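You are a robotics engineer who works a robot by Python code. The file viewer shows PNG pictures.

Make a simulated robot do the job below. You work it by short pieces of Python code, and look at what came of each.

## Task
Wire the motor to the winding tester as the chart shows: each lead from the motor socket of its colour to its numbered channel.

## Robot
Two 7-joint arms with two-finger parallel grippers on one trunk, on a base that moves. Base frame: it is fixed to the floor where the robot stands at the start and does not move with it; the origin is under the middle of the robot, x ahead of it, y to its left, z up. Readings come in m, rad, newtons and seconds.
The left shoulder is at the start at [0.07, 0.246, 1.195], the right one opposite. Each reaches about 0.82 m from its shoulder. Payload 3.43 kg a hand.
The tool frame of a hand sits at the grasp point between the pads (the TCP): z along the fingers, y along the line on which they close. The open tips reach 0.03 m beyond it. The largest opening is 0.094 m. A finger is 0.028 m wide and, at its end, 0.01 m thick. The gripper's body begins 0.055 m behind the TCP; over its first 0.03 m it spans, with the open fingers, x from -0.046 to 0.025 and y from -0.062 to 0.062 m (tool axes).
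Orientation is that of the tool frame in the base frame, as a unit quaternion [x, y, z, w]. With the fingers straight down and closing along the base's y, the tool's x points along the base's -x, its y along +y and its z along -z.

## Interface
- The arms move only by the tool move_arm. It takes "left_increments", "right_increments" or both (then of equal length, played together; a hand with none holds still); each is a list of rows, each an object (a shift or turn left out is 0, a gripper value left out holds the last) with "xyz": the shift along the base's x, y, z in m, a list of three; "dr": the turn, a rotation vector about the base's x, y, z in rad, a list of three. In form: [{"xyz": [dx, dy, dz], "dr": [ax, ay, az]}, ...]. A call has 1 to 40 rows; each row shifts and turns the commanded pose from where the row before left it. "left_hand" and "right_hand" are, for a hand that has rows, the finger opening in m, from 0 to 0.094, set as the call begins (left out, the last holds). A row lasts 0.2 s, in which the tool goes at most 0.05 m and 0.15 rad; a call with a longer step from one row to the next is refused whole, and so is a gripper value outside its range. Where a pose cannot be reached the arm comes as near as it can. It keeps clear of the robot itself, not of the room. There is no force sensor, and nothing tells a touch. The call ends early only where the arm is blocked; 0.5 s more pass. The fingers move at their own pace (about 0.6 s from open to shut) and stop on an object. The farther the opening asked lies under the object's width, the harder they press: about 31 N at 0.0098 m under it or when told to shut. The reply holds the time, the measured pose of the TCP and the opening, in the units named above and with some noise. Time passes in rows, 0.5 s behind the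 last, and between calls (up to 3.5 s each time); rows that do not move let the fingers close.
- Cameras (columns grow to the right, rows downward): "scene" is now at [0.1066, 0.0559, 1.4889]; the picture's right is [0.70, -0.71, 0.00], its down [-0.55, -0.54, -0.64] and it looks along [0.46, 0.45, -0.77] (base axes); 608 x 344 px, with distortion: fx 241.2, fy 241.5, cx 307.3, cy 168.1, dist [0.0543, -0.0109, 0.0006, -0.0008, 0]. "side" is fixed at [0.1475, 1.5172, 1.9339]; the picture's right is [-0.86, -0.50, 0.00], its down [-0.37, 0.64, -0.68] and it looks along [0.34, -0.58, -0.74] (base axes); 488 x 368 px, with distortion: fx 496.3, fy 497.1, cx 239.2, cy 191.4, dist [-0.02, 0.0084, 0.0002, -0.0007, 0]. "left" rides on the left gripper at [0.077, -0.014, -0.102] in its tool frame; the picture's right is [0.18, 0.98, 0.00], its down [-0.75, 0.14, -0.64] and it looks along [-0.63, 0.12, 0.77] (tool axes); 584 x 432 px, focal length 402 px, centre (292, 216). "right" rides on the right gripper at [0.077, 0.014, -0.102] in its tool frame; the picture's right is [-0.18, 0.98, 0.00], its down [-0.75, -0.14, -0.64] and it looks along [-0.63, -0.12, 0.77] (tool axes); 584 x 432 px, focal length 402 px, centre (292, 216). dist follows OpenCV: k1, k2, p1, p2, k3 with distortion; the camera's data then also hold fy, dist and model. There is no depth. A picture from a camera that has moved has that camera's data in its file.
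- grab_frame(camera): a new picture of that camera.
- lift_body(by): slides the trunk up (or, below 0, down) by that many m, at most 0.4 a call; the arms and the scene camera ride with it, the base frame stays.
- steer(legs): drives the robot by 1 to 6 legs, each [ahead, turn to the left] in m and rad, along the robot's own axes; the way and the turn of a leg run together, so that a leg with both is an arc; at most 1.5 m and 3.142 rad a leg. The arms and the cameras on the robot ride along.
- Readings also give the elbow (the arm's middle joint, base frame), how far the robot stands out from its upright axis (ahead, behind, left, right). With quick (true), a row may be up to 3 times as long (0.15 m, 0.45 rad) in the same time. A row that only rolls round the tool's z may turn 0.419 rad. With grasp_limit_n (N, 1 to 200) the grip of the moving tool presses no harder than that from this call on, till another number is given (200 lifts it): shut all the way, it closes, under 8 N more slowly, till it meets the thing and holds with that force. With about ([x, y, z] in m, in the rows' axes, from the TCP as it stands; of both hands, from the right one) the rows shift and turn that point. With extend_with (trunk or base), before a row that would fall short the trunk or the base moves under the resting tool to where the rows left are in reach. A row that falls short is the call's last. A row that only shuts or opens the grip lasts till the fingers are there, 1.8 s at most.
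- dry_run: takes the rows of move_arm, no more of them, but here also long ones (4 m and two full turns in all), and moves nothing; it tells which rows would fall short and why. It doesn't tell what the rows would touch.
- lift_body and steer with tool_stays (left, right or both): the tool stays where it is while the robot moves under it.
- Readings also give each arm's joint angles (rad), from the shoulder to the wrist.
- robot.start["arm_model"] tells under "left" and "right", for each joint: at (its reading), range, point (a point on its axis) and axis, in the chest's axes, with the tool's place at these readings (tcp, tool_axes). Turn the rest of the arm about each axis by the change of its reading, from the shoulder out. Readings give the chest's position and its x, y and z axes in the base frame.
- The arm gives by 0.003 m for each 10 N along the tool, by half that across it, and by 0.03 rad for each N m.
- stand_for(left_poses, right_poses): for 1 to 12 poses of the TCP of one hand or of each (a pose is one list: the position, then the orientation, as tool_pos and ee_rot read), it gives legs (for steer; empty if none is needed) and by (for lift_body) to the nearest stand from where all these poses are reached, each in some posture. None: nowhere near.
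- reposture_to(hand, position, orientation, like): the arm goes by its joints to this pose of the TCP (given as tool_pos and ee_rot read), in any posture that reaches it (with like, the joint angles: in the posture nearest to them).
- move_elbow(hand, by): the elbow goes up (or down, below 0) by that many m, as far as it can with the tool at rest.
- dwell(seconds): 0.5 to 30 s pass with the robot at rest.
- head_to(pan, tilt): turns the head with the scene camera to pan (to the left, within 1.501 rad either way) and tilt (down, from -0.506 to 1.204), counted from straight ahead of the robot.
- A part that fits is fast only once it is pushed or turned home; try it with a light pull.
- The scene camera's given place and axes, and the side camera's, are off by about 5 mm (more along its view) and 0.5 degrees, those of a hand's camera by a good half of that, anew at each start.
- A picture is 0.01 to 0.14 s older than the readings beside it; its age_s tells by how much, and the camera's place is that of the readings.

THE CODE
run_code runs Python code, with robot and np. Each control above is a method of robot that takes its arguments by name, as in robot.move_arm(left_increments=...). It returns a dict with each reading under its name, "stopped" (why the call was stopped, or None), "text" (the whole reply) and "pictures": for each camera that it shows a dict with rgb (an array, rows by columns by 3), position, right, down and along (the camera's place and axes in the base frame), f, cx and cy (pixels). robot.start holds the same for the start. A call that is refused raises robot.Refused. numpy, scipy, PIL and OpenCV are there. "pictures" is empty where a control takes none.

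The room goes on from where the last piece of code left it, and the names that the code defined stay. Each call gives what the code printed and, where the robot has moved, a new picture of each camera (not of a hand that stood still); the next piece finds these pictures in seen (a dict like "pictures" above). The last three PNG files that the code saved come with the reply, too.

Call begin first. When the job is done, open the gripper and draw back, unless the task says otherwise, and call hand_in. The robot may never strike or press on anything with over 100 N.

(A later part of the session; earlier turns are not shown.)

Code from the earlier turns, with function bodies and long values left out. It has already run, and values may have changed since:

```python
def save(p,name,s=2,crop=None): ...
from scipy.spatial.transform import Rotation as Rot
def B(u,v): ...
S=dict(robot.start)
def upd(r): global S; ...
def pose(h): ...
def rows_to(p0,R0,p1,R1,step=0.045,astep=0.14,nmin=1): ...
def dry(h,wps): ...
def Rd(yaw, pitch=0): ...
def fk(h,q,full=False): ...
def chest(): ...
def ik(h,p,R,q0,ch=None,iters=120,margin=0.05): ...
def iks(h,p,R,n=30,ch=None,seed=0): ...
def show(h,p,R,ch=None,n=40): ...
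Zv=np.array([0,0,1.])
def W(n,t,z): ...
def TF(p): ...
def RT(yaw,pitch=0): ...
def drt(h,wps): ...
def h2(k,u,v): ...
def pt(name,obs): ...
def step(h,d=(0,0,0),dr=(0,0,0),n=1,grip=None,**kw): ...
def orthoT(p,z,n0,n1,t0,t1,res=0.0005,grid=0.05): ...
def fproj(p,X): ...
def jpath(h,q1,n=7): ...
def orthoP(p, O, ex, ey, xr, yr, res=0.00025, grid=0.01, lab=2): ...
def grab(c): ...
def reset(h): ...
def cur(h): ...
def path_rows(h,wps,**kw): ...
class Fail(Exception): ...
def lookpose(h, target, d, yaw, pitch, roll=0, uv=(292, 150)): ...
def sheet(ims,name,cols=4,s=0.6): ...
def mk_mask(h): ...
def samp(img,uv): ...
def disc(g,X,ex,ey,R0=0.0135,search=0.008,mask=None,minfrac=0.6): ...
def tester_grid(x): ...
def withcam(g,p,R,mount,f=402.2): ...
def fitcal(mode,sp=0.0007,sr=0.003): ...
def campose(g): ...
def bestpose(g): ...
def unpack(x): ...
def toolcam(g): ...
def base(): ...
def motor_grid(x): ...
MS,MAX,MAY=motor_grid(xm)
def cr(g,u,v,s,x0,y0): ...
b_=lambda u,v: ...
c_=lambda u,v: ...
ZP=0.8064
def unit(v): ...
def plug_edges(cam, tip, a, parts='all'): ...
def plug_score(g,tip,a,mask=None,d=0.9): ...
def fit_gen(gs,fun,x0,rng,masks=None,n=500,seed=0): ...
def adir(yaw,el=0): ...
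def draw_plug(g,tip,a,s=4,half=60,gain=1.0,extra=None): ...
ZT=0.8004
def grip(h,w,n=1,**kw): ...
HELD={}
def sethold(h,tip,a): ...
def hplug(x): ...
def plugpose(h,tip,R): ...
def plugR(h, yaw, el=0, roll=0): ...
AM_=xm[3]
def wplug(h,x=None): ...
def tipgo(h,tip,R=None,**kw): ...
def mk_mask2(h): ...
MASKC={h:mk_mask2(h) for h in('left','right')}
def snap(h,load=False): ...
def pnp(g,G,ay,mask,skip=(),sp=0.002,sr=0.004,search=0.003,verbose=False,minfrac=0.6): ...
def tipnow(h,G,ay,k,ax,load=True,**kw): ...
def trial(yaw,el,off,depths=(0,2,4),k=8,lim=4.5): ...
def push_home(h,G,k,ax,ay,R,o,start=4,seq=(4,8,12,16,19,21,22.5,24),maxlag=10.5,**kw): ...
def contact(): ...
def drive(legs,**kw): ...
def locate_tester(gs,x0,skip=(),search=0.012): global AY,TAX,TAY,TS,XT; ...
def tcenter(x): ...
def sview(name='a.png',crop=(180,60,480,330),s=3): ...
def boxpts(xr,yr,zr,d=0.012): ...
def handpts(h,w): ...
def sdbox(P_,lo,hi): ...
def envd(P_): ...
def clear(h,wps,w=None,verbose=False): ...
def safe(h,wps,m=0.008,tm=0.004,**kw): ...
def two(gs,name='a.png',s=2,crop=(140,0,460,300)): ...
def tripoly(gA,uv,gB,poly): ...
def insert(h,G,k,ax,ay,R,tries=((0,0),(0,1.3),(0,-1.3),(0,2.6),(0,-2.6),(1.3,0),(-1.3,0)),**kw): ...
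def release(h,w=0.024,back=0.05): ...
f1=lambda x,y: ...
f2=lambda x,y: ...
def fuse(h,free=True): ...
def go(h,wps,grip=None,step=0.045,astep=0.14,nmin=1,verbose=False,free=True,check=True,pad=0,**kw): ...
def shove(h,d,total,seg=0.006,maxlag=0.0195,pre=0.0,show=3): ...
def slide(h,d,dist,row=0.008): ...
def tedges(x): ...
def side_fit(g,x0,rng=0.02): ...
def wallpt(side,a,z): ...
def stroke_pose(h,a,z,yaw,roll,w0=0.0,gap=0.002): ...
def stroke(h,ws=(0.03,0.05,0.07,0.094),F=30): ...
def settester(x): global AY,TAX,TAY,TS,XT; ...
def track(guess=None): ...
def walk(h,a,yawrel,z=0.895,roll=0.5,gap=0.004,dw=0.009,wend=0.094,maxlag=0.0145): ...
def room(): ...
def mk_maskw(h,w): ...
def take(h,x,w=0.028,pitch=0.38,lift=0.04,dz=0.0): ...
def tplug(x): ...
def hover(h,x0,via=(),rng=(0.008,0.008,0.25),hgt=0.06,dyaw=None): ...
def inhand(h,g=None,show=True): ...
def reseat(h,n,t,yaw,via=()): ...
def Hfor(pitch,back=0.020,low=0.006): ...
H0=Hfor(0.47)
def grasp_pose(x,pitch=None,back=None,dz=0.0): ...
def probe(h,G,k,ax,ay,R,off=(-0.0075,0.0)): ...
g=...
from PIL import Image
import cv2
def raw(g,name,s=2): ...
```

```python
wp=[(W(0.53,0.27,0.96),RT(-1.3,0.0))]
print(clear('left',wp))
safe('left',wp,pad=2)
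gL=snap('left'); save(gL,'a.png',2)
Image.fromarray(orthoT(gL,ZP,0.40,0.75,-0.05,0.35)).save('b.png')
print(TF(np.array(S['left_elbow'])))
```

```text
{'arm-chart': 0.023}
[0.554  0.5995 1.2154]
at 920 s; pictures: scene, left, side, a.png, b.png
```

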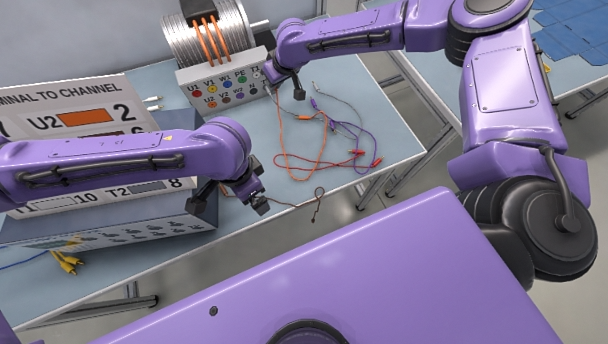

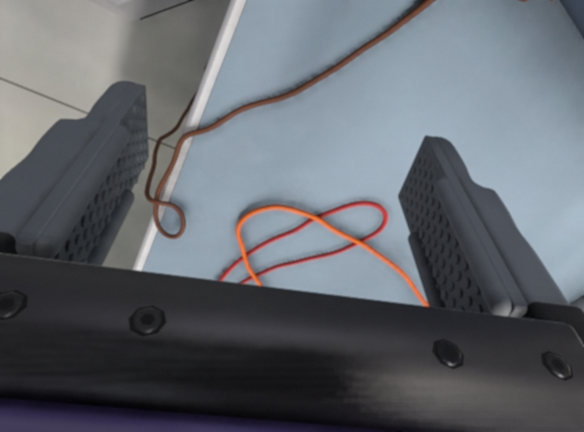

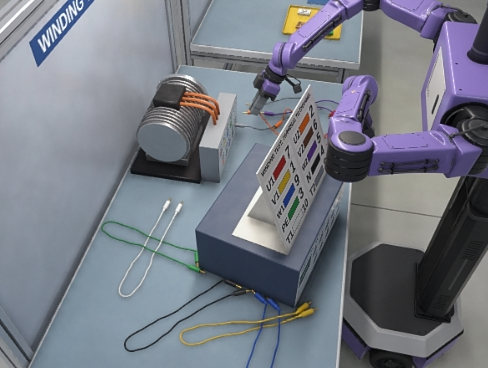

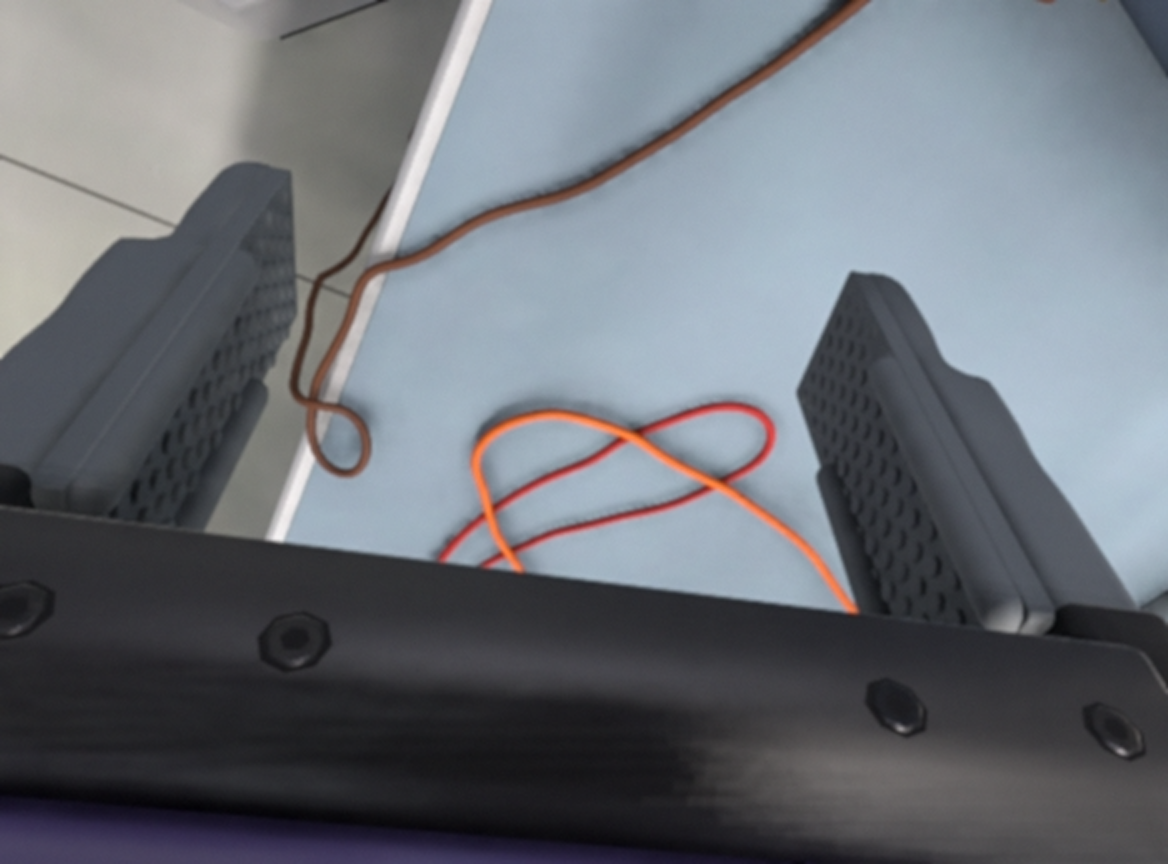

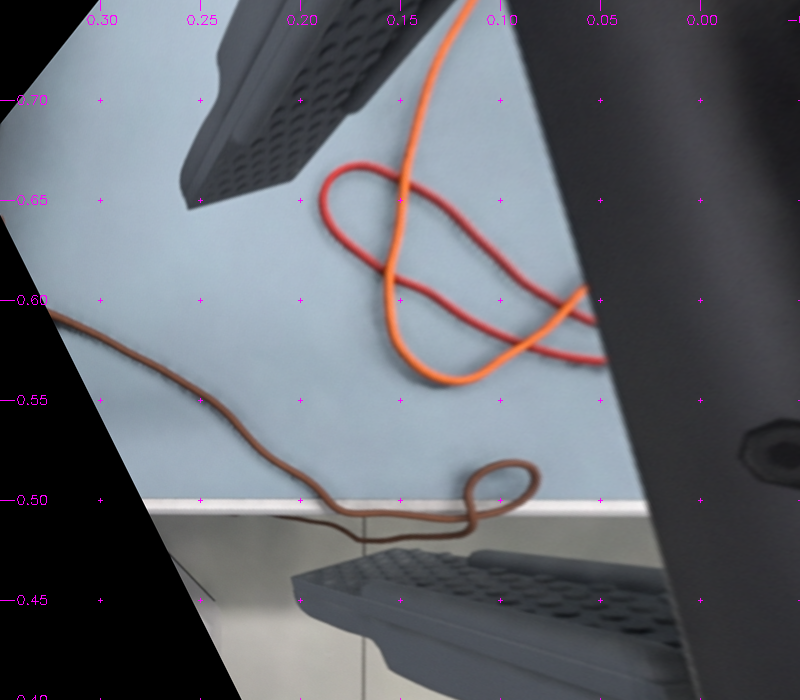

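```python
g2=grab('scene')
a=cv2.resize(g_scene['rgb'][170:240,270:350],None,fx=7,fy=7,interpolation=cv2.INTER_CUBIC); b=cv2.resize(g2['rgb'][170:240,270:350],None,fx=7,fy=7,interpolation=cv2.INTER_CUBIC)
Image.fromarray(np.hstack([a,b])).save('a.png')
print(HELD,H0,ZP,ZT,AM_)
```

```text
{'right': array([-0.0288,  0.045 ,  0.47  ,  0.    ,  0.    ])} [-0.0288  0.045   0.47    0.      0.    ] 0.8064 0.8004 -0.0038788320906624906
at 921 s; pictures: a.png
```

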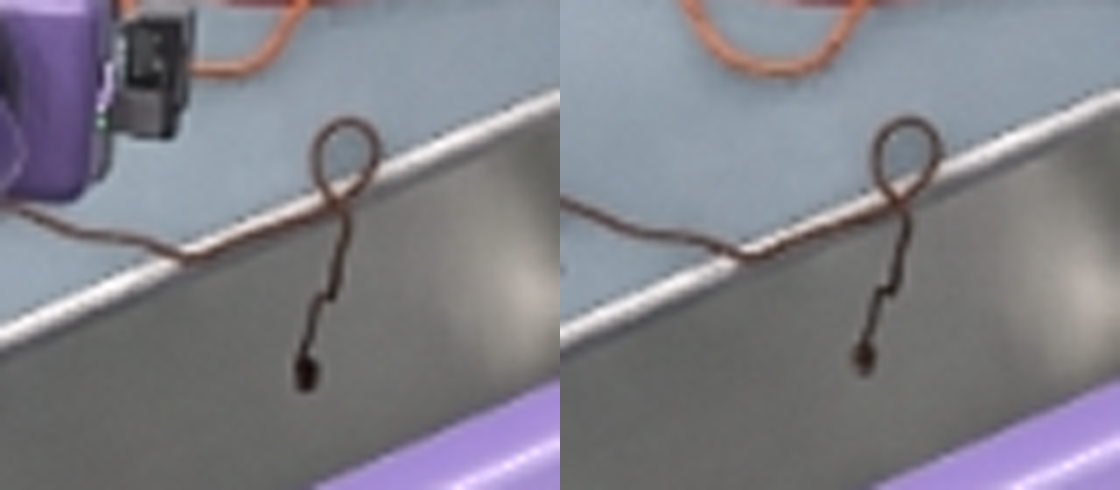

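```python
for P,yr in (((0.74,0.10,0.91),1.0),((0.70,0.08,0.90),1.0),((0.74,0.06,0.90),1.1)):
    Rr=plugR('right',yr); pr,_=plugpose('right',W(*P),Rr)
    for yl in(-0.4,-0.7):
        for pit in(0.3,0.55):
            pl,Rl=lookpose('left',W(*P)-0.02*adir(yr),0.24,yl,pit)
            A=pr+Rr.apply(handpts('right',0.012)); B=pl+Rl.apply(handpts('left',0.094))
            from scipy.spatial import cKDTree
            print(P,yl,pit,np.round(TF(pl),3),'hh %.3f'%cKDTree(A).query(B)[0].min(),clear('left',[(pl,Rl)]))
    print(clear('right',[(pr,Rr)]))
```

```text
(0.74, 0.1, 0.91) -0.4 0.3 [0.66  0.103 0.997] hh 0.001 {'arm-chart': -0.006}
(0.74, 0.1, 0.91) -0.4 0.55 [0.642 0.11  0.977] hh 0.013 {'arm-chart': 0.001}
(0.74, 0.1, 0.91) -0.7 0.3 [0.669 0.123 0.997] hh 0.014 {'arm-chart': -0.02}
(0.74, 0.1, 0.91) -0.7 0.55 [0.654 0.135 0.977] hh 0.033 {'arm-chart': -0.016}
{}
(0.7, 0.08, 0.9) -0.4 0.3 [0.62  0.083 0.987] hh 0.001 {'arm-chart': 0.005}
(0.7, 0.08, 0.9) -0.4 0.55 [0.602 0.09  0.967] hh 0.013 {'arm-chart': 0.01}
(0.7, 0.08, 0.9) -0.7 0.3 [0.629 0.103 0.987] hh 0.014 {'arm-chart': -0.006}
(0.7, 0.08, 0.9) -0.7 0.55 [0.614 0.115 0.967] hh 0.033 {'arm-chart': -0.002}
{}
(0.74, 0.06, 0.9) -0.4 0.3 [0.661 0.062 0.987] hh 0.004 {'arm-chart': -0.005}
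(0.74, 0.06, 0.9) -0.4 0.55 [0.643 0.069 0.967] hh 0.019 {'arm-chart': -0.001}
(0.74, 0.06, 0.9) -0.7 0.3 [0.67  0.082 0.987] hh 0.018 {'arm-chart': -0.016}
(0.74, 0.06, 0.9) -0.7 0.55 [0.655 0.094 0.967] hh 0.039 {'arm-chart': -0.018}
{}
at 921 s; pictures: none, as the robot has not moved
```

```python
r=upd(robot.move_elbow(hand='left',by=0.12)); print(r['text'][:300]); reset('left')
print(TF(np.array(S['left_elbow'])),S['left_joint angles'])
for P,yr in (((0.74,0.10,0.91),1.0),((0.70,0.08,0.90),1.0)):
    for yl in(-0.55,-0.7):
        pl,Rl=lookpose('left',W(*P)-0.02*adir(yr),0.24,yl,0.55)
        print(P,yl,clear('left',[(pl,Rl)]))
```

```text
time_s: 922.7
left_tool_pos: [0.4153, 0.4265, 0.9607]
left_ee_rot: [0.47, 0.883, 0.001, -0.001]
left_grip_width: 0.094
left_joint angles: [2.1, 0.325, 1.007, 2.215, -1.026, -1.164, 0.71]
left_elbow: [0.3293, 0.6994, 1.3261]
right_tool_pos: [0.754, 0.3611, 0.9283]
right_ee_rot: [-0.288, 0.928, 0.117,
[0.5365 0.5566 1.3261] [2.1, 0.325, 1.007, 2.215, -1.026, -1.164, 0.71]
(0.74, 0.1, 0.91) -0.55 {'arm-chart': 0.035}
(0.74, 0.1, 0.91) -0.7 {'arm-chart': 0.022}
(0.7, 0.08, 0.9) -0.55 {'arm-chart': 0.04}
(0.7, 0.08, 0.9) -0.7 {'arm-chart': 0.038}
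at 923 s; pictures: scene, side
```

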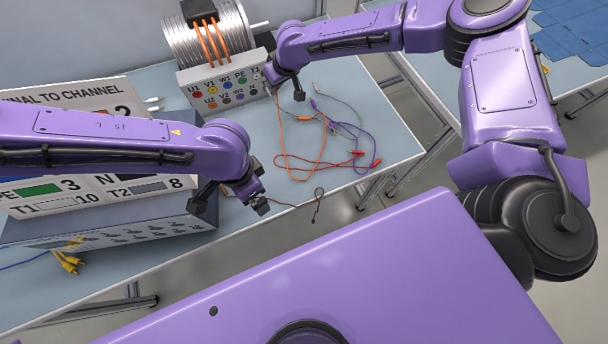

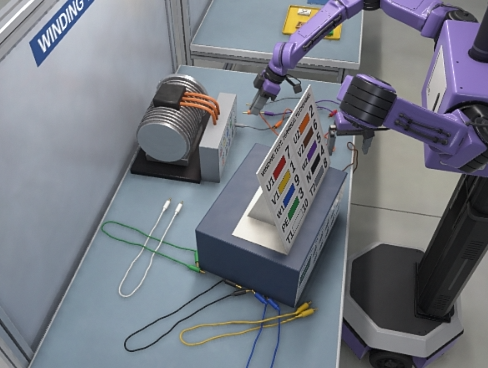

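```python
P=W(0.80,0.15,0.935); yr=0.95
Rr=plugR('right',yr); safe('right',[plugpose('right',P,Rr)],pad=1,step=0.03)
pl,Rl=lookpose('left',P-0.02*adir(yr),0.27,-0.6,0.6); print(TF(pl),clear('left',[(pl,Rl)]))
safe('left',[(pl,Rl)],pad=3); print(TF(np.array(S['left_elbow'])))
gL=snap('left'); gR=snap('right')
pR,RR=gR['p'],gR['R']
fp=np.array([[x,sg*y,z] for sg in(-1,1) for x in(-.014,.014) for y in(0.0058,0.0158) for z in(0.03,)])
t_,a_=hplug(HELD['right'])
Image.fromarray(draw_plug(gL,pR+RR.apply(t_),RR.apply(a_),s=8,half=60,gain=1.3,extra=pR+RR.apply(fp))).save('a.png')
```

```text
[0.6816 0.1925 1.0102] {'arm-chart': 0.009}
[0.533  0.5369 1.3415]
at 926 s; pictures: scene, right, left, side, a.png
```

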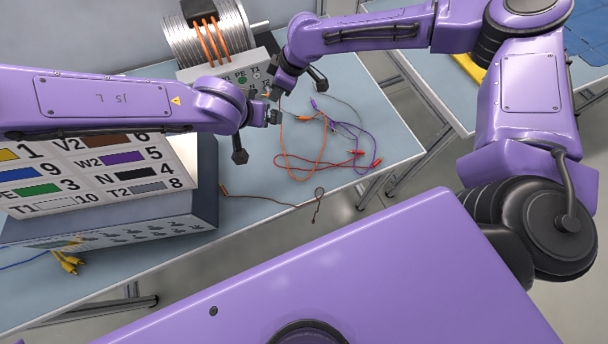

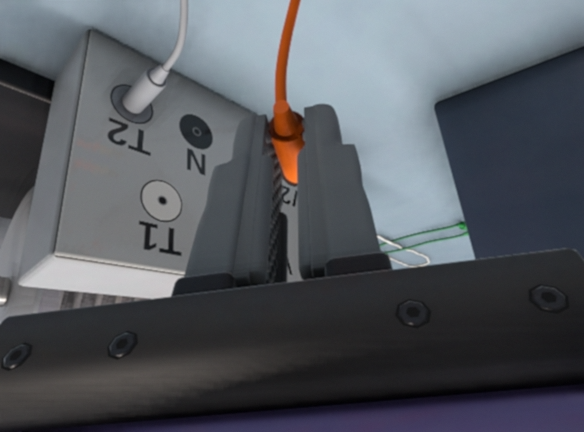

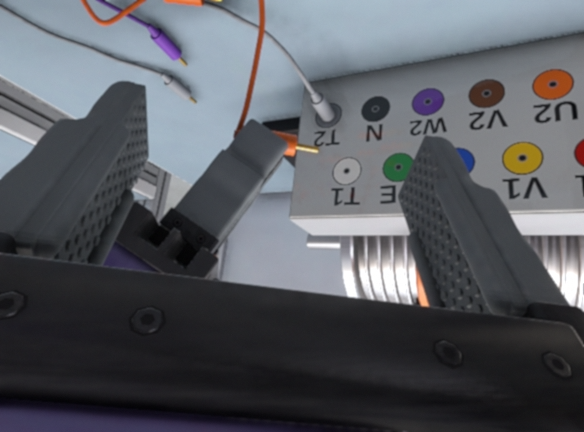

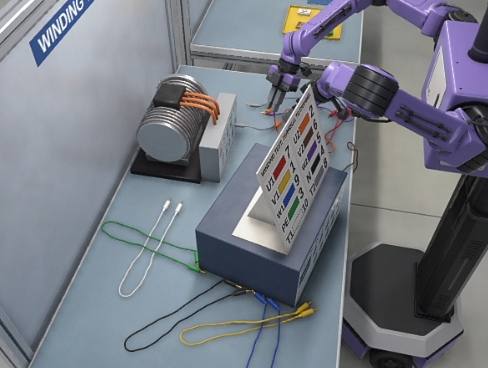

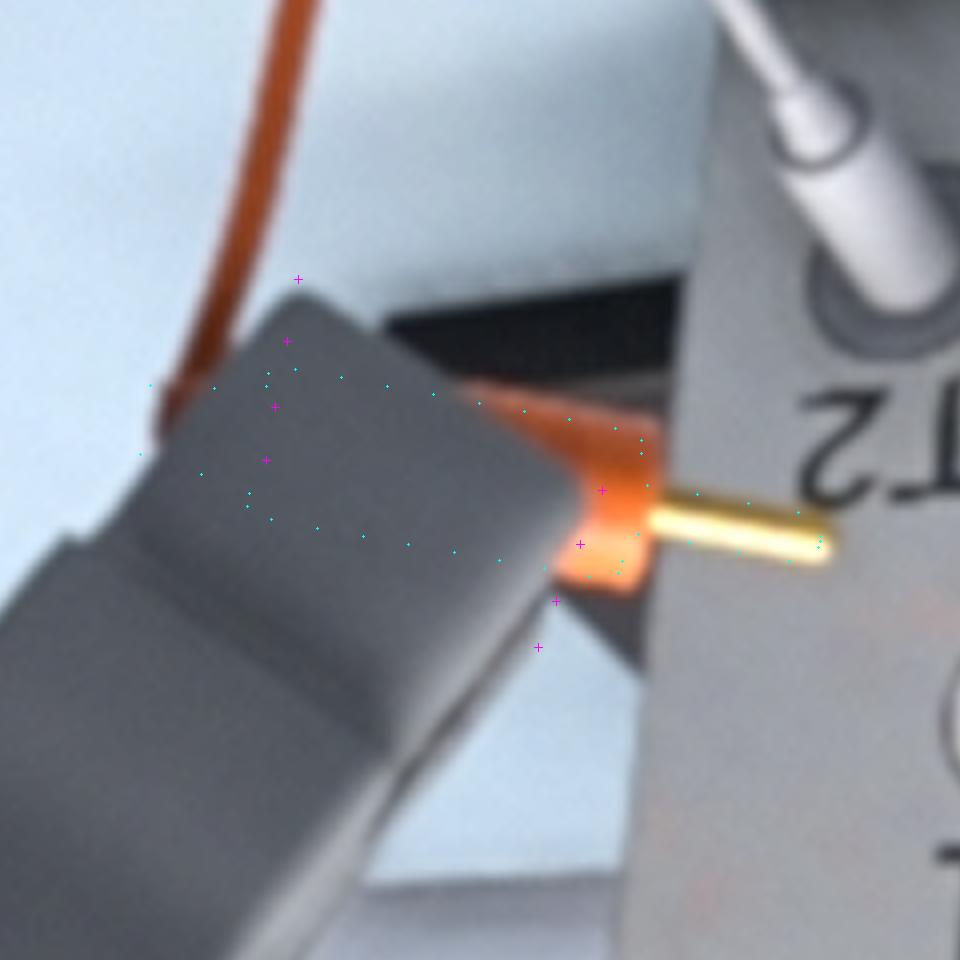

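```python
t_,a_=hplug(HELD['right']); t_=t_+a_*0.0018; HELD['right']=np.array([t_[0],t_[2],0.47,0,0])
safe('left',[(W(0.58,0.24,1.0),RT(0.0,0.3)),(W(0.555,0.262,0.93),RT(0.95,0.0))],grip=0.04,pad=2)
print(TF(np.array(S['left_elbow'])),S['left_joint angles'])
gL=snap('left'); Image.fromarray(orthoT(gL,0.8024,0.48,0.72,0.15,0.42,res=0.0003,grid=0.02)).save('a.png')
ps=[];cs=[]
for i in range(5):
    upd(robot.dwell(seconds=0.5)); ps.append(pose('right')[0]); cs.append(campose(grab('right'))[0]); cs.append(campose(grab('right'))[0])
print(np.round((np.array(ps)-cur('right')[0])*1000,2)); print(np.round((np.array(cs)-cur('right')[0])*1000,2))
```

```text
[0.5244 0.4915 1.3611] [2.241, 0.093, 0.803, 2.103, -0.92, -0.85, 2.735]
Traceback (most recent call last):
  File "code121", line 8, in <module>
    upd(robot.dwell(seconds=0.5)); ps.append(pose('right')[0]); cs.append(campose(grab('right'))[0]); cs.append(campose(grab('right'))[0])
                                                                          ~~~~~~~^^^^^^^^^^^^^^^
  File "code30", line 3, in campose
    R=Rot.from_matrix(Rc(g))*MOUNT0[g['hand']][1].inv(); return g['position']-R.apply(MOUNT0[g['hand']][0]),R
                                    ~^^^^^^^^
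KeyError: 'hand'
at 930 s; pictures: scene, left, side, a.png
```

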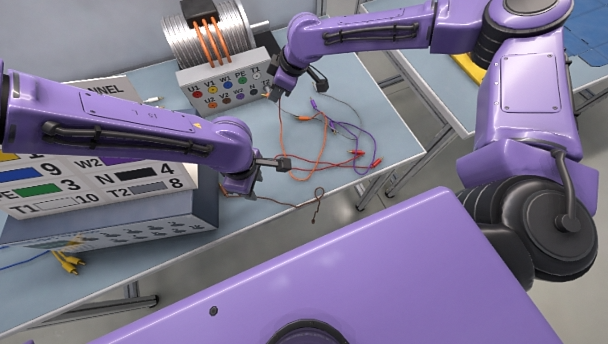

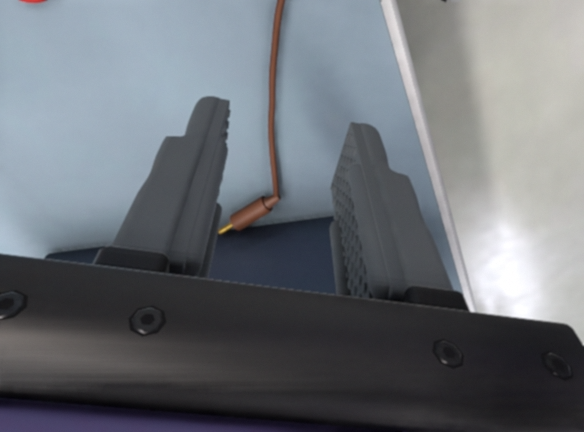

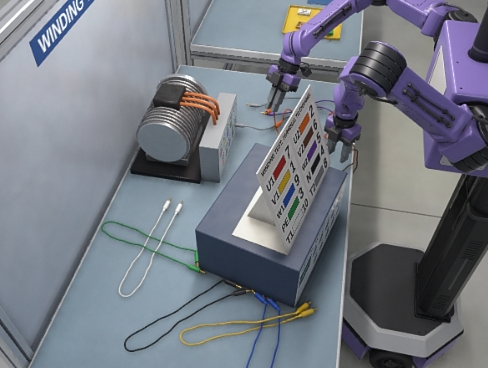

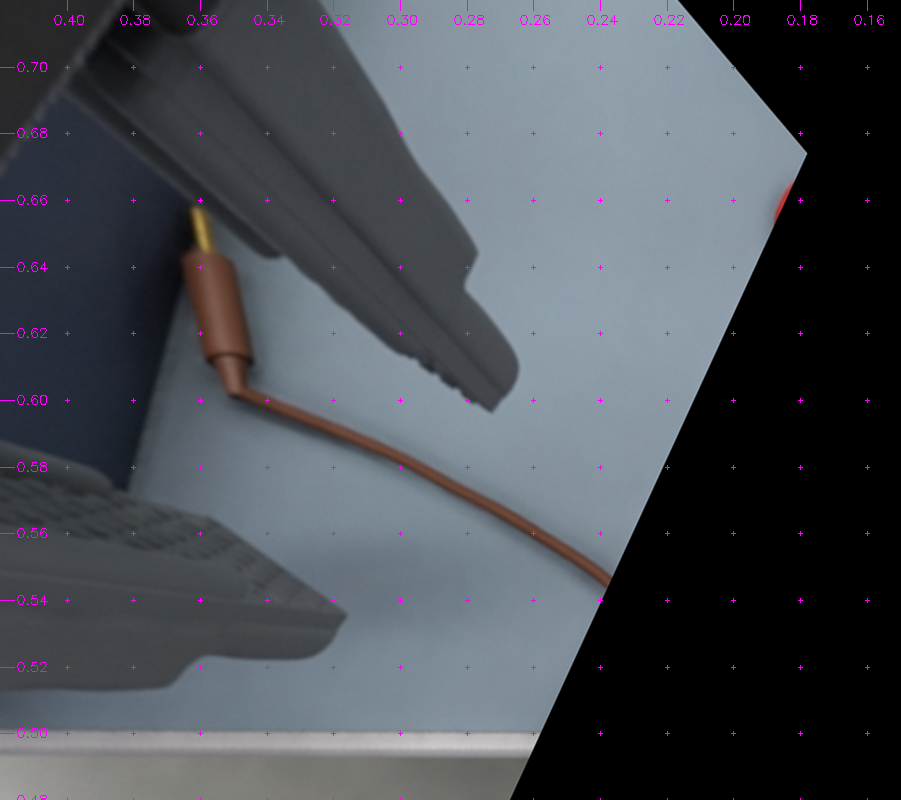

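```python
def pinch(h,n,t,yaw,w=0.025,z0=0.87,pitch=0.0,lift=0.0,f=15):
    R=RT(yaw,pitch); lo=min(R.apply([s_*0.014,0,0.03])[2] for s_ in(-1,1)); off=R.apply([0.014*np.sign(pitch),0,0.03])
    p=W(n,t,ZT+0.0002)-off
    safe(h,[(p+(z0-0.83)*Zv,R)],grip=w,pad=1)
    go(h,[(p+0.01*Zv,R)],step=0.02); go(h,[(p,R)],step=0.01,pad=1,free=False)
    wd=grip(h,0.0,2,grasp_limit_n=f); print('pinch width',wd)
    if lift: go(h,[(p+lift*Zv,R)],step=0.015,pad=1,free=False)
    return wd
pinch('left',0.571,0.280,0.95,lift=0.01)
ps=[];cs=[]
for i in range(4):
    upd(robot.dwell(seconds=0.5)); ps.append(pose('right')[0])
    for j in range(2):
        g=grab('right'); g['hand']='right'; cs.append(campose(g)[0])
print(np.round((np.array(ps)-cur('right')[0])*1000,2)); print(np.round((np.array(cs)-cur('right')[0])*1000,2))
```

```text
Traceback (most recent call last):
  File "code122", line 10, in <module>
    pinch('left',0.571,0.280,0.95,lift=0.01)
    ~~~~~^^^^^^^^^^^^^^^^^^^^^^^^^^^^^^^^^^^
  File "code122", line 5, in pinch
    safe(h,[(p+(z0-0.83)*Zv,R)],grip=w,pad=1)
    ~~~~^^^^^^^^^^^^^^^^^^^^^^^^^^^^^^^^^^^^^
  File "code58", line 39, in safe
    if bad: raise Fail('too close %s'%wv)
            ^^^^^^^^^^^^^^^^^^^^^^^^^^^^^
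Fail: too close {'arm-chart': 0.0}
at 930 s; pictures: none, as the robot has not moved
```

```python
pinch('left',0.557,0.256,0.95,pitch=0.28,lift=0.008)
print(TF(np.array(S['left_elbow'])),S['left_joint angles'])
ps=[];cs=[]
for i in range(4):
    upd(robot.dwell(seconds=0.5)); ps.append(pose('right')[0])
    for j in range(2):
        g=grab('right'); g['hand']='right'; cs.append(campose(g)[0])
print(np.round((np.array(ps)-cur('right')[0])*1000,2)); print(np.round((np.array(cs)-cur('right')[0])*1000,2))
```

```text
Traceback (most recent call last):
  File "code123", line 2, in <module>
    pinch('left',0.557,0.256,0.95,pitch=0.28,lift=0.008)
    ~~~~~^^^^^^^^^^^^^^^^^^^^^^^^^^^^^^^^^^^^^^^^^^^^^^^
  File "code122", line 6, in pinch
    go(h,[(p+0.01*Zv,R)],step=0.02); go(h,[(p,R)],step=0.01,pad=1,free=False)
                                     ~~^^^^^^^^^^^^^^^^^^^^^^^^^^^^^^^^^^^^^^
  File "code82", line 16, in go
    if 'fall short' in t: raise Fail(t)
                          ^^^^^^^^^^^^^
Fail: left hand would fall short: row 1 (row 1: the arm would meet the robot's body; short by 0.01 m and 0.0 rad; another posture of the arm reaches the last pose; with extend_with the robot looks for a place from which the rows are in reach)
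at 932 s; pictures: scene, left, side
```

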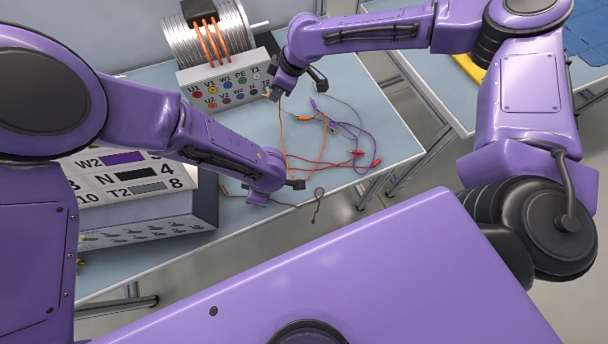

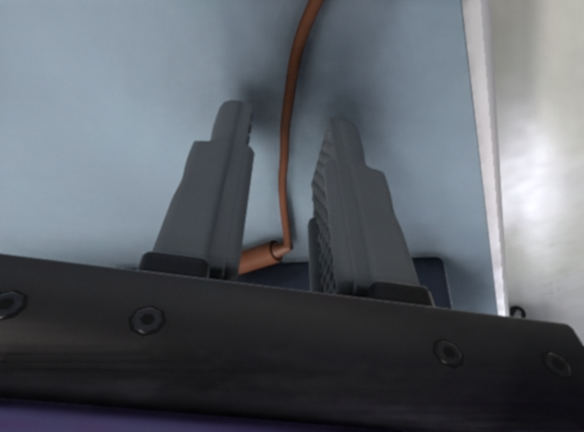

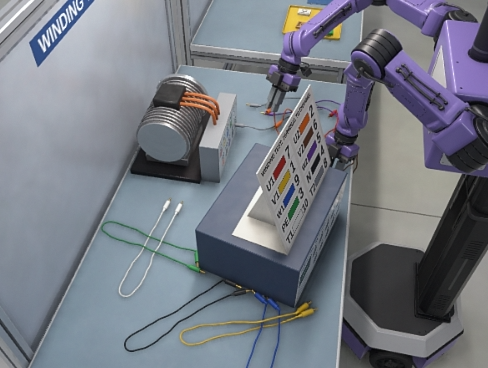

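```python
print(TF(np.array(S['left_elbow'])),S['left_joint angles'])
r=upd(robot.move_elbow(hand='left',by=-0.02)); print(TF(np.array(S['left_elbow'])),S['left_joint angles'])
p,R=cur('left'); print(clear('left',[(p-0.01*Zv,R)]))
go('left',[(p-0.01*Zv,R)],step=0.01,pad=1,free=False)
print(grip('left',0.0,2,grasp_limit_n=15))
go('left',[(p-0.002*Zv,R)],step=0.01,pad=1,free=False)
ps=[];cs=[]
for i in range(4):
    upd(robot.dwell(seconds=0.5)); ps.append(pose('right')[0])
    for j in range(2):
        g=grab('right'); g['hand']='right'; cs.append(campose(g)[0])
print(np.round((np.array(ps)-cur('right')[0])*1000,2)); print(np.round((np.array(cs)-cur('right')[0])*1000,2))
```

```text
[0.5222 0.3748 1.321 ] [2.14, -0.335, 0.656, 1.929, -1.072, -0.81, 3.021]
[0.5222 0.3748 1.321 ] [2.14, -0.337, 0.656, 1.929, -1.072, -0.81, 3.021]
{'table': 0.0}
Traceback (most recent call last):
  File "code124", line 5, in <module>
    go('left',[(p-0.01*Zv,R)],step=0.01,pad=1,free=False)
    ~~^^^^^^^^^^^^^^^^^^^^^^^^^^^^^^^^^^^^^^^^^^^^^^^^^^^
  File "code82", line 16, in go
    if 'fall short' in t: raise Fail(t)
                          ^^^^^^^^^^^^^
Fail: left hand would fall short: row 1 (row 1: the arm would meet the robot's body; short by 0.009 m and 0.0 rad; another posture of the arm reaches the last pose; with extend_with the robot looks for a place from which the rows are in reach)
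at 933 s; pictures: scene, side
```

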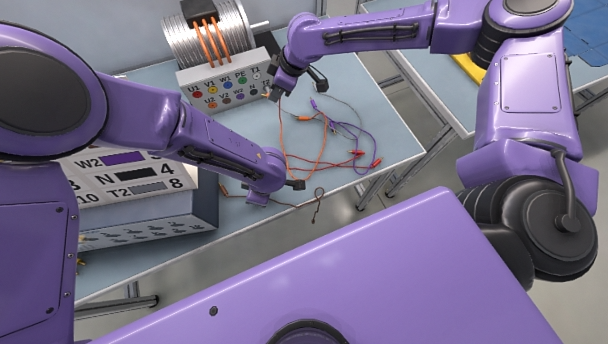

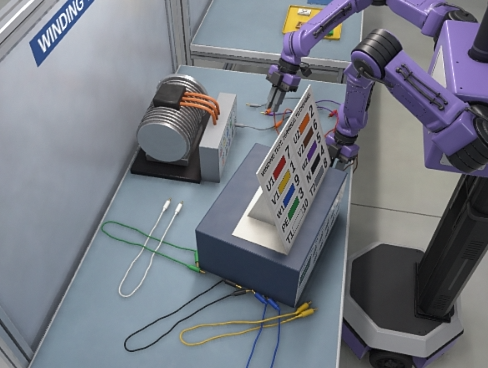

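```python
R=RT(0.68,0.2); p=W(0.557,0.256,ZT+0.0002)-R.apply([0.014,0,0.03])
print(clear('left',[(p+0.015*Zv,R)]))
go('left',[(p+0.015*Zv,R)],pad=1); print(TF(np.array(S['left_elbow'])),S['left_joint angles'])
if S['left_joint angles'][1]<-0.2:
    r=upd(robot.move_elbow(hand='left',by=-0.02)); print(TF(np.array(S['left_elbow'])),S['left_joint angles'])
print(clear('left',[(p,R)]))
go('left',[(p,R)],step=0.01,pad=1,free=False)
print(grip('left',0.0,2,grasp_limit_n=15))
go('left',[(p+0.006*Zv,R)],step=0.01,pad=1,free=False)
```

```text
{'table': 0.012}
[0.5293 0.4023 1.3295] [2.138, -0.244, 0.656, 1.986, -1.22, -0.728, 2.78]
[0.5506 0.434  1.3069] [2.032, -0.115, 0.726, 1.988, -1.302, -0.902, 2.848]
{'table': 0.0, 'arm-chart': 0.024}
0.0034
at 938 s; pictures: scene, left, side
```

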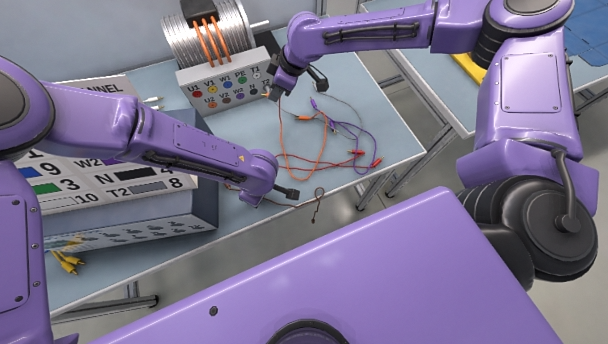

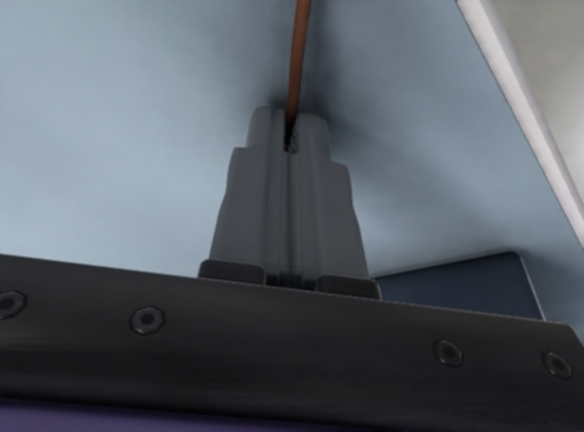

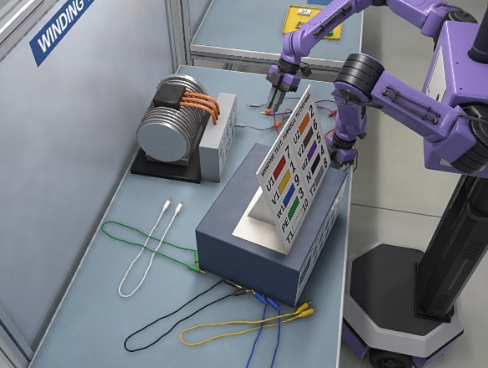

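```python
R=plugR('right',AM_,0,0.55)
wp=[plugpose('right',W(0.84,0.2,0.89),plugR('right',0.2,0,0.2)),plugpose('right',MS['orange']-MAX*0.035-MAY*0.04,R)]
print(clear('right',wp))
safe('right',wp,pad=2,step=0.03)
for i in range(2):
    d,q,n=tipnow('right',MS,MAY,'orange',MAX,load=False,verbose=True); print(np.round(d*1000,2),n)
ps=[];cs=[]
for i in range(4):
    upd(robot.dwell(seconds=0.5)); ps.append(pose('right')[0])
    for j in range(2):
        g=grab('right'); g['hand']='right'; cs.append(campose(g)[0])
print(np.round(TF(np.array(ps)-cur('right')[0])*1000,2)); print(np.round(TF(np.array(cs)-cur('right')[0])*1000,2))
```

```text
{'table': 0.031}
pnp ['red'] [ 0.   -0.19 -1.07] [-0.0003  0.0003 -0.0001] rms 0.0
[-35.83 -40.59  -1.85] 1
pnp ['red'] [-0.04 -0.07 -0.96] [-0.0003  0.0003 -0.    ] rms 0.0
[-35.89 -40.41  -1.74] 1
[[-1.35 -0.59 -1.  ]
 [-1.29 -0.72 -0.9 ]
 [-1.29 -0.72 -0.9 ]
 [-1.29 -0.72 -0.9 ]]
[[-1.28  0.04 -1.28]
 [-1.28  0.04 -1.28]
 [-1.27  0.04 -1.27]
 [-1.27  0.04 -1.27]
 [-1.27  0.04 -1.27]
 [-1.27  0.04 -1.27]
 [-1.27  0.05 -1.27]
 [-1.27  0.05 -1.27]]
at 944 s; pictures: scene, right, side
```

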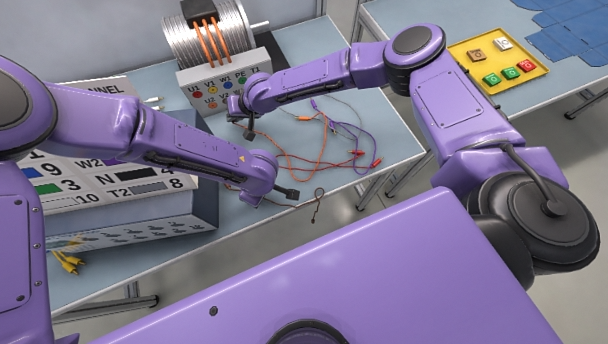

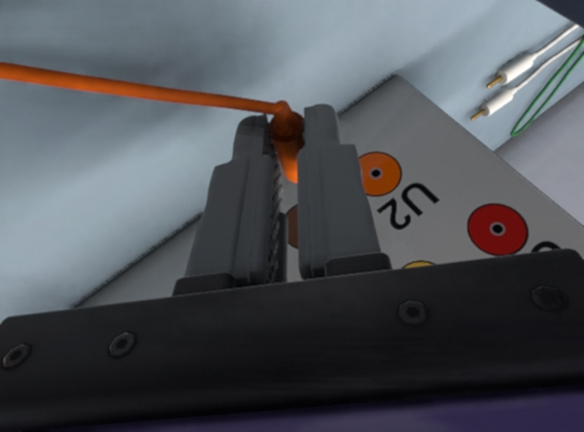

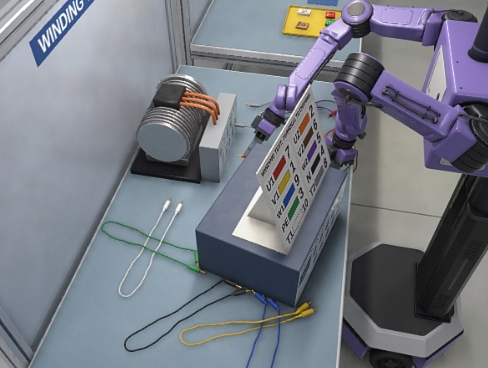

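```python
BIAS={}
def tipm(h,G,ay,k,ax,learn=True,minfrac=0.45,**kw):
    """tip offset from socket: vision when discs are seen, else readings + last bias"""
    g=snap(h,True); t_,a_=hplug(HELD[h]); f=lambda q:(lambda tip:np.array([tip@ax,tip@ay,tip[2]]))(q['p']+q['R'].apply(t_)-G[k])
    q,n=pnp(g,G,ay,MASKC[h],minfrac=minfrac,**kw); dk=f(g)
    if n>=1:
        dv=f(q)
        if learn: BIAS[h]=0.5*BIAS.get(h,dv-dk)+0.5*(dv-dk)
        return dv,q,n
    return dk+BIAS.get(h,0),q,n
for dd,dy in((-0.035,-0.030),(-0.02,-0.03),(-0.012,-0.03),(-0.012,0)):
    tipgo('right',MS['orange']+MAX*dd+MAY*dy+W(0.0008,0.0005,0.0018),R,pad=1,free=False,check=False)
    d,q,n=tipm('right',MS,MAY,'orange',MAX,verbose=True); print(dd,dy,np.round(d*1000,2),n,np.round(BIAS.get('right',np.zeros(3))*1000,2))
```

```text
pnp ['red'] [ 0.01 -0.21 -0.89] [-0.0002  0.0003 -0.0001] rms 0.0
-0.035 -0.03 [-34.65 -29.77   0.04] 1 [ 0.   -0.22 -0.91]
pnp ['red'] [-0.1   0.16 -0.27] [-0.0001  0.0001  0.0001] rms 0.0
-0.02 -0.03 [-18.4  -29.86  -0.14] 1 [-0.05 -0.03 -0.59]
pnp ['red'] [ 0.19 -0.42 -0.19] [ 0.      0.0001 -0.0001] rms 0.0
-0.012 -0.03 [-11.4  -29.75  -0.31] 1 [ 0.07 -0.23 -0.39]
pnp ['red'] [ 0.11 -0.39 -0.1 ] [ 0.      0.     -0.0001] rms 0.0
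-0.012 0 [-11.09  -0.49   0.03] 1 [ 0.09 -0.31 -0.25]
at 947 s; pictures: scene, right, side
```

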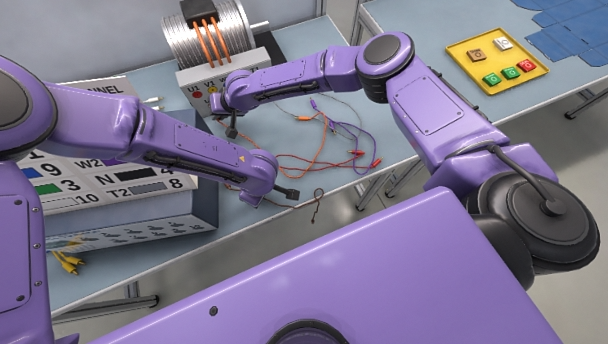

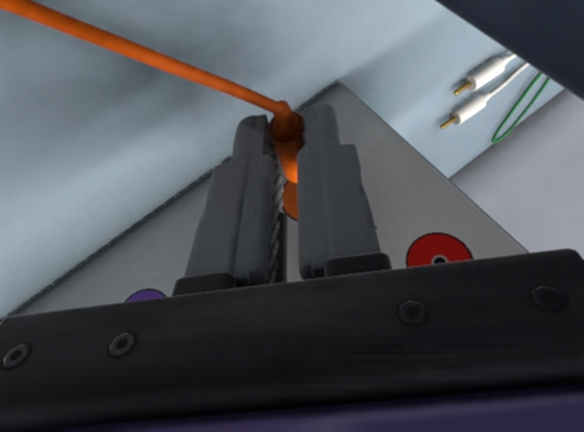

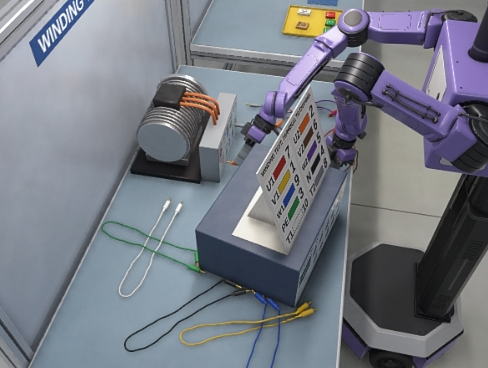

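```python
def insert2(h,G,k,ax,ay,R,o=None,tries=((0,0),(0,1.5),(0,-1.5),(0,3),(0,-3),(1.5,0),(-1.5,0)),**kw):
    o=np.zeros(3) if o is None else o.copy(); yy=R.apply([0,1,0]); up=np.cross(ax,yy); up*=np.sign(up[2])
    mv=lambda oo,dd,**k2: tipgo(h,G[k]+oo+ax*dd/1000,R,free=False,check=False,**k2)
    mv(o,-5,pad=1); d,q,n=tipm(h,G,ay,k,ax,**kw); print(' aligned?',np.round(d*1000,2),n)
    o=o-(ay*d[1]+Zv*(d[2]-0.0001)+ax*(d[0]+0.005))*0.8
    for ty_,tz_ in tries:
        oo=o+yy*ty_/1000+up*tz_/1000
        mv(oo,-3); mv(oo,5.5,nmin=2)
        d,q,n=tipm(h,G,ay,k,ax,**kw); print(' try',ty_,tz_,np.round(d*1000,2),n)
        if d[0]>0.0022: break
        mv(oo,-3)
    else: return False
    last=None; hist=[]
    for dd in (9,13,17,20,22.5,24.5,26,27):
        mv(oo,dd); d,q,n=tipm(h,G,ay,k,ax,**kw); dep=d[0]*1000
        print('  cmd',dd,'real',np.round(d*1000,2),n,'rot',np.round(TF((q['R']*R.inv()).as_rotvec()),3),S[h+'_grip_width'])
        if dd<=9 and dep<3.5: print('  not entering'); mv(oo,-3); return False
        if last is not None and dep>14.0 and dep-last<0.5 and dd-dep>6: break
        if dd-dep>12: print('  too hard'); break
        last=dep
    mv(oo,dep+1); d,q,n=tipm(h,G,ay,k,ax,**kw); d1=d[0]*1000
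    ok=dep>14.0
    if ok:
        mv(oo,d1-2.5); d,q,n=tipm(h,G,ay,k,ax,**kw); print(' relaxed %.2f, light pull: depth'%d1,np.round(d*1000,2)); ok=d1-d[0]*1000<1.0
        mv(oo,d1+4); mv(oo,d1+0.5)
    print(' seated' if ok else ' NOT seated',k,round(dep,2))
    return ok
ok=insert2('right',MS,'orange',MAX,MAY,R,o=W(0.0,0.0008,0.0018))
```

```text
aligned? [-5.99  0.4  -0.3 ] 1
 try 0 0 [ 4.44  0.11 -0.47] 1
  cmd 9 real [ 8.13  0.   -0.43] 1 rot [-0.001  0.003  0.003] 0.0115
  cmd 13 real [10.14  0.12 -0.45] 1 rot [-0.001  0.004  0.005] 0.0115
  cmd 17 real [11.7   0.24 -0.51] 1 rot [-0.001  0.01   0.005] 0.0115
  cmd 20 real [15.39 -0.06 -0.4 ] 1 rot [-0.001  0.008  0.007] 0.0115
  cmd 22.5 real [15.33 -0.   -0.44] 1 rot [-0.001  0.011  0.006] 0.0115
 relaxed 15.54, light pull: depth [15.61  0.   -0.39]
 seated orange 15.33
at 957 s; pictures: scene, right, side
```

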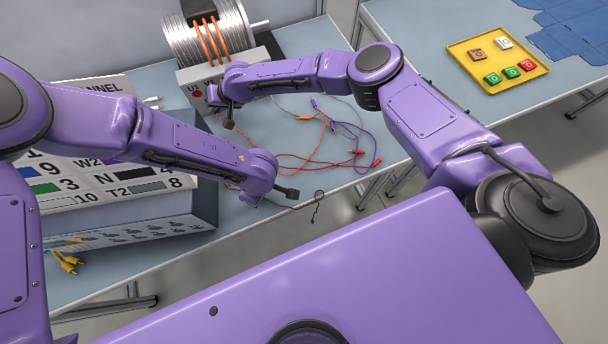

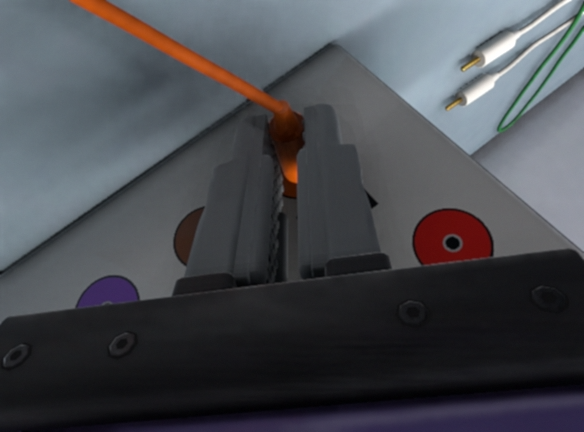

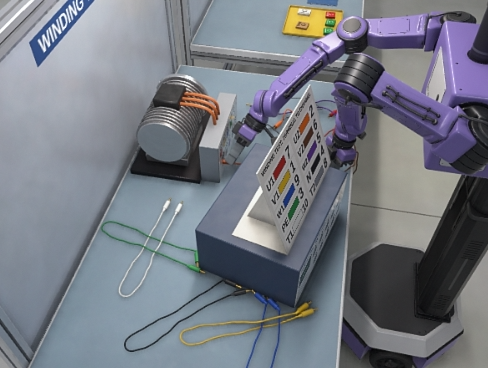

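```python
release('right')
safe('right',[(W(0.78,0.15,0.98),RT(0.2,0.2))],grip=0.094)
pl,Rl=lookpose('right',W(0.68,0.03,0.8),0.42,0.0,-0.3,uv=(292,130)); print(TF(pl))
def hh(h,wps,w=None):
    """least distance between this hand (and forearm) along a path and the other arm at rest"""
    o='left' if h=='right' else 'right'; c,C=chest(); s_=np.linspace(0,1,12)[:,None]
    po,Ro=cur(o); A=po+Ro.apply(handpts(o,S[o+'_grip_width'])); pts=c+fk(o,np.array(S[o+'_joint angles']),True)[2]@C.T
    Aa=np.vstack([pts[3]+(pts[5]-pts[3])*s_,pts[1]+(pts[3]-pts[1])*s_]); TA,TB=cKDTree(A),cKDTree(Aa)
    HP=handpts(h,S[h+'_grip_width'] if w is None else w); rows,_,_=path_rows(h,wps,step=0.02,astep=0.1); p,R=cur(h); q=np.array(S[h+'_joint angles']); m=9
    for r in rows:
        p=p+r['xyz']; R=Rot.from_rotvec(r['dr'])*R; B=p+R.apply(HP)
        q,e=ik(h,p,R,q,iters=15,margin=0.0); pts=c+fk(h,q,True)[2]@C.T; Ba=pts[3]+(pts[5]-pts[3])*s_
        m=min(m,TA.query(B)[0].min(),TB.query(B)[0].min()-0.055,TA.query(Ba)[0].min()-0.055,TB.query(Ba)[0].min()-0.11)
    return round(float(m),3)
print(hh('right',[(pl,Rl)]))
gs=grab('scene'); Image.fromarray(orthoT(gs,0.803,0.42,1.0,-0.30,0.42,res=0.0007)).save('a.png')
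```

```text
[0.6494 0.0529 1.0916]
0.096
at 961 s; pictures: scene, right, side, a.png
```

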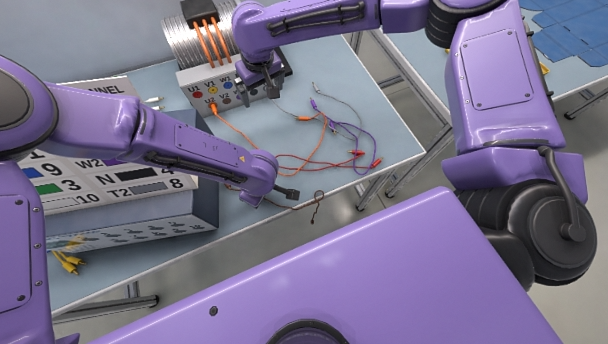

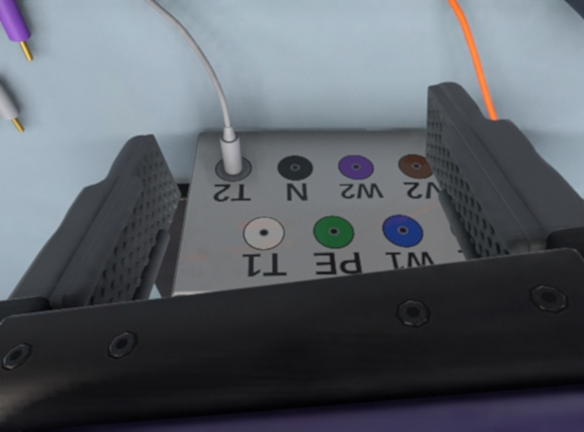

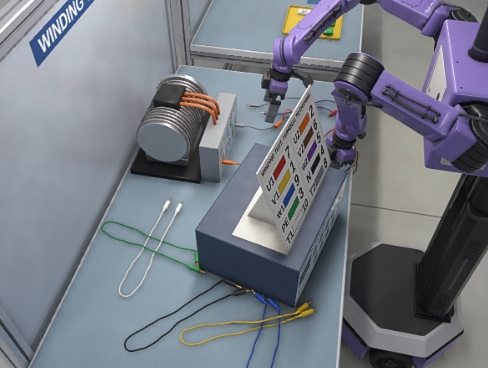

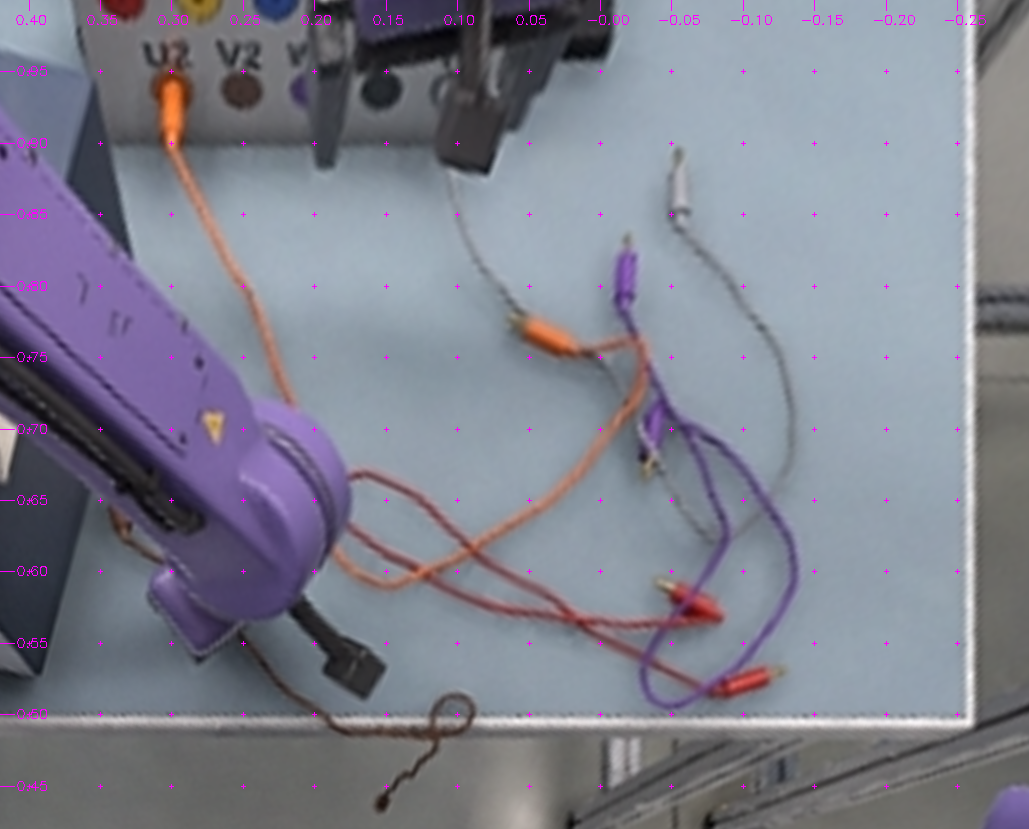

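```python
pl,Rl=lookpose('right',W(0.68,-0.04,0.8),0.33,0.0,-0.25,uv=(292,110)); print(TF(pl),hh('right',[(pl,Rl)]))
safe('right',[(pl,Rl)],pad=3); g=snap('right'); gA=g
Image.fromarray(orthoT(g,0.804,0.48,0.92,-0.22,0.14,res=0.0004)).save('a.png')
```

```text
[ 0.67   -0.0276  1.0057] 0.099
at 963 s; pictures: scene, right, side, a.png
```

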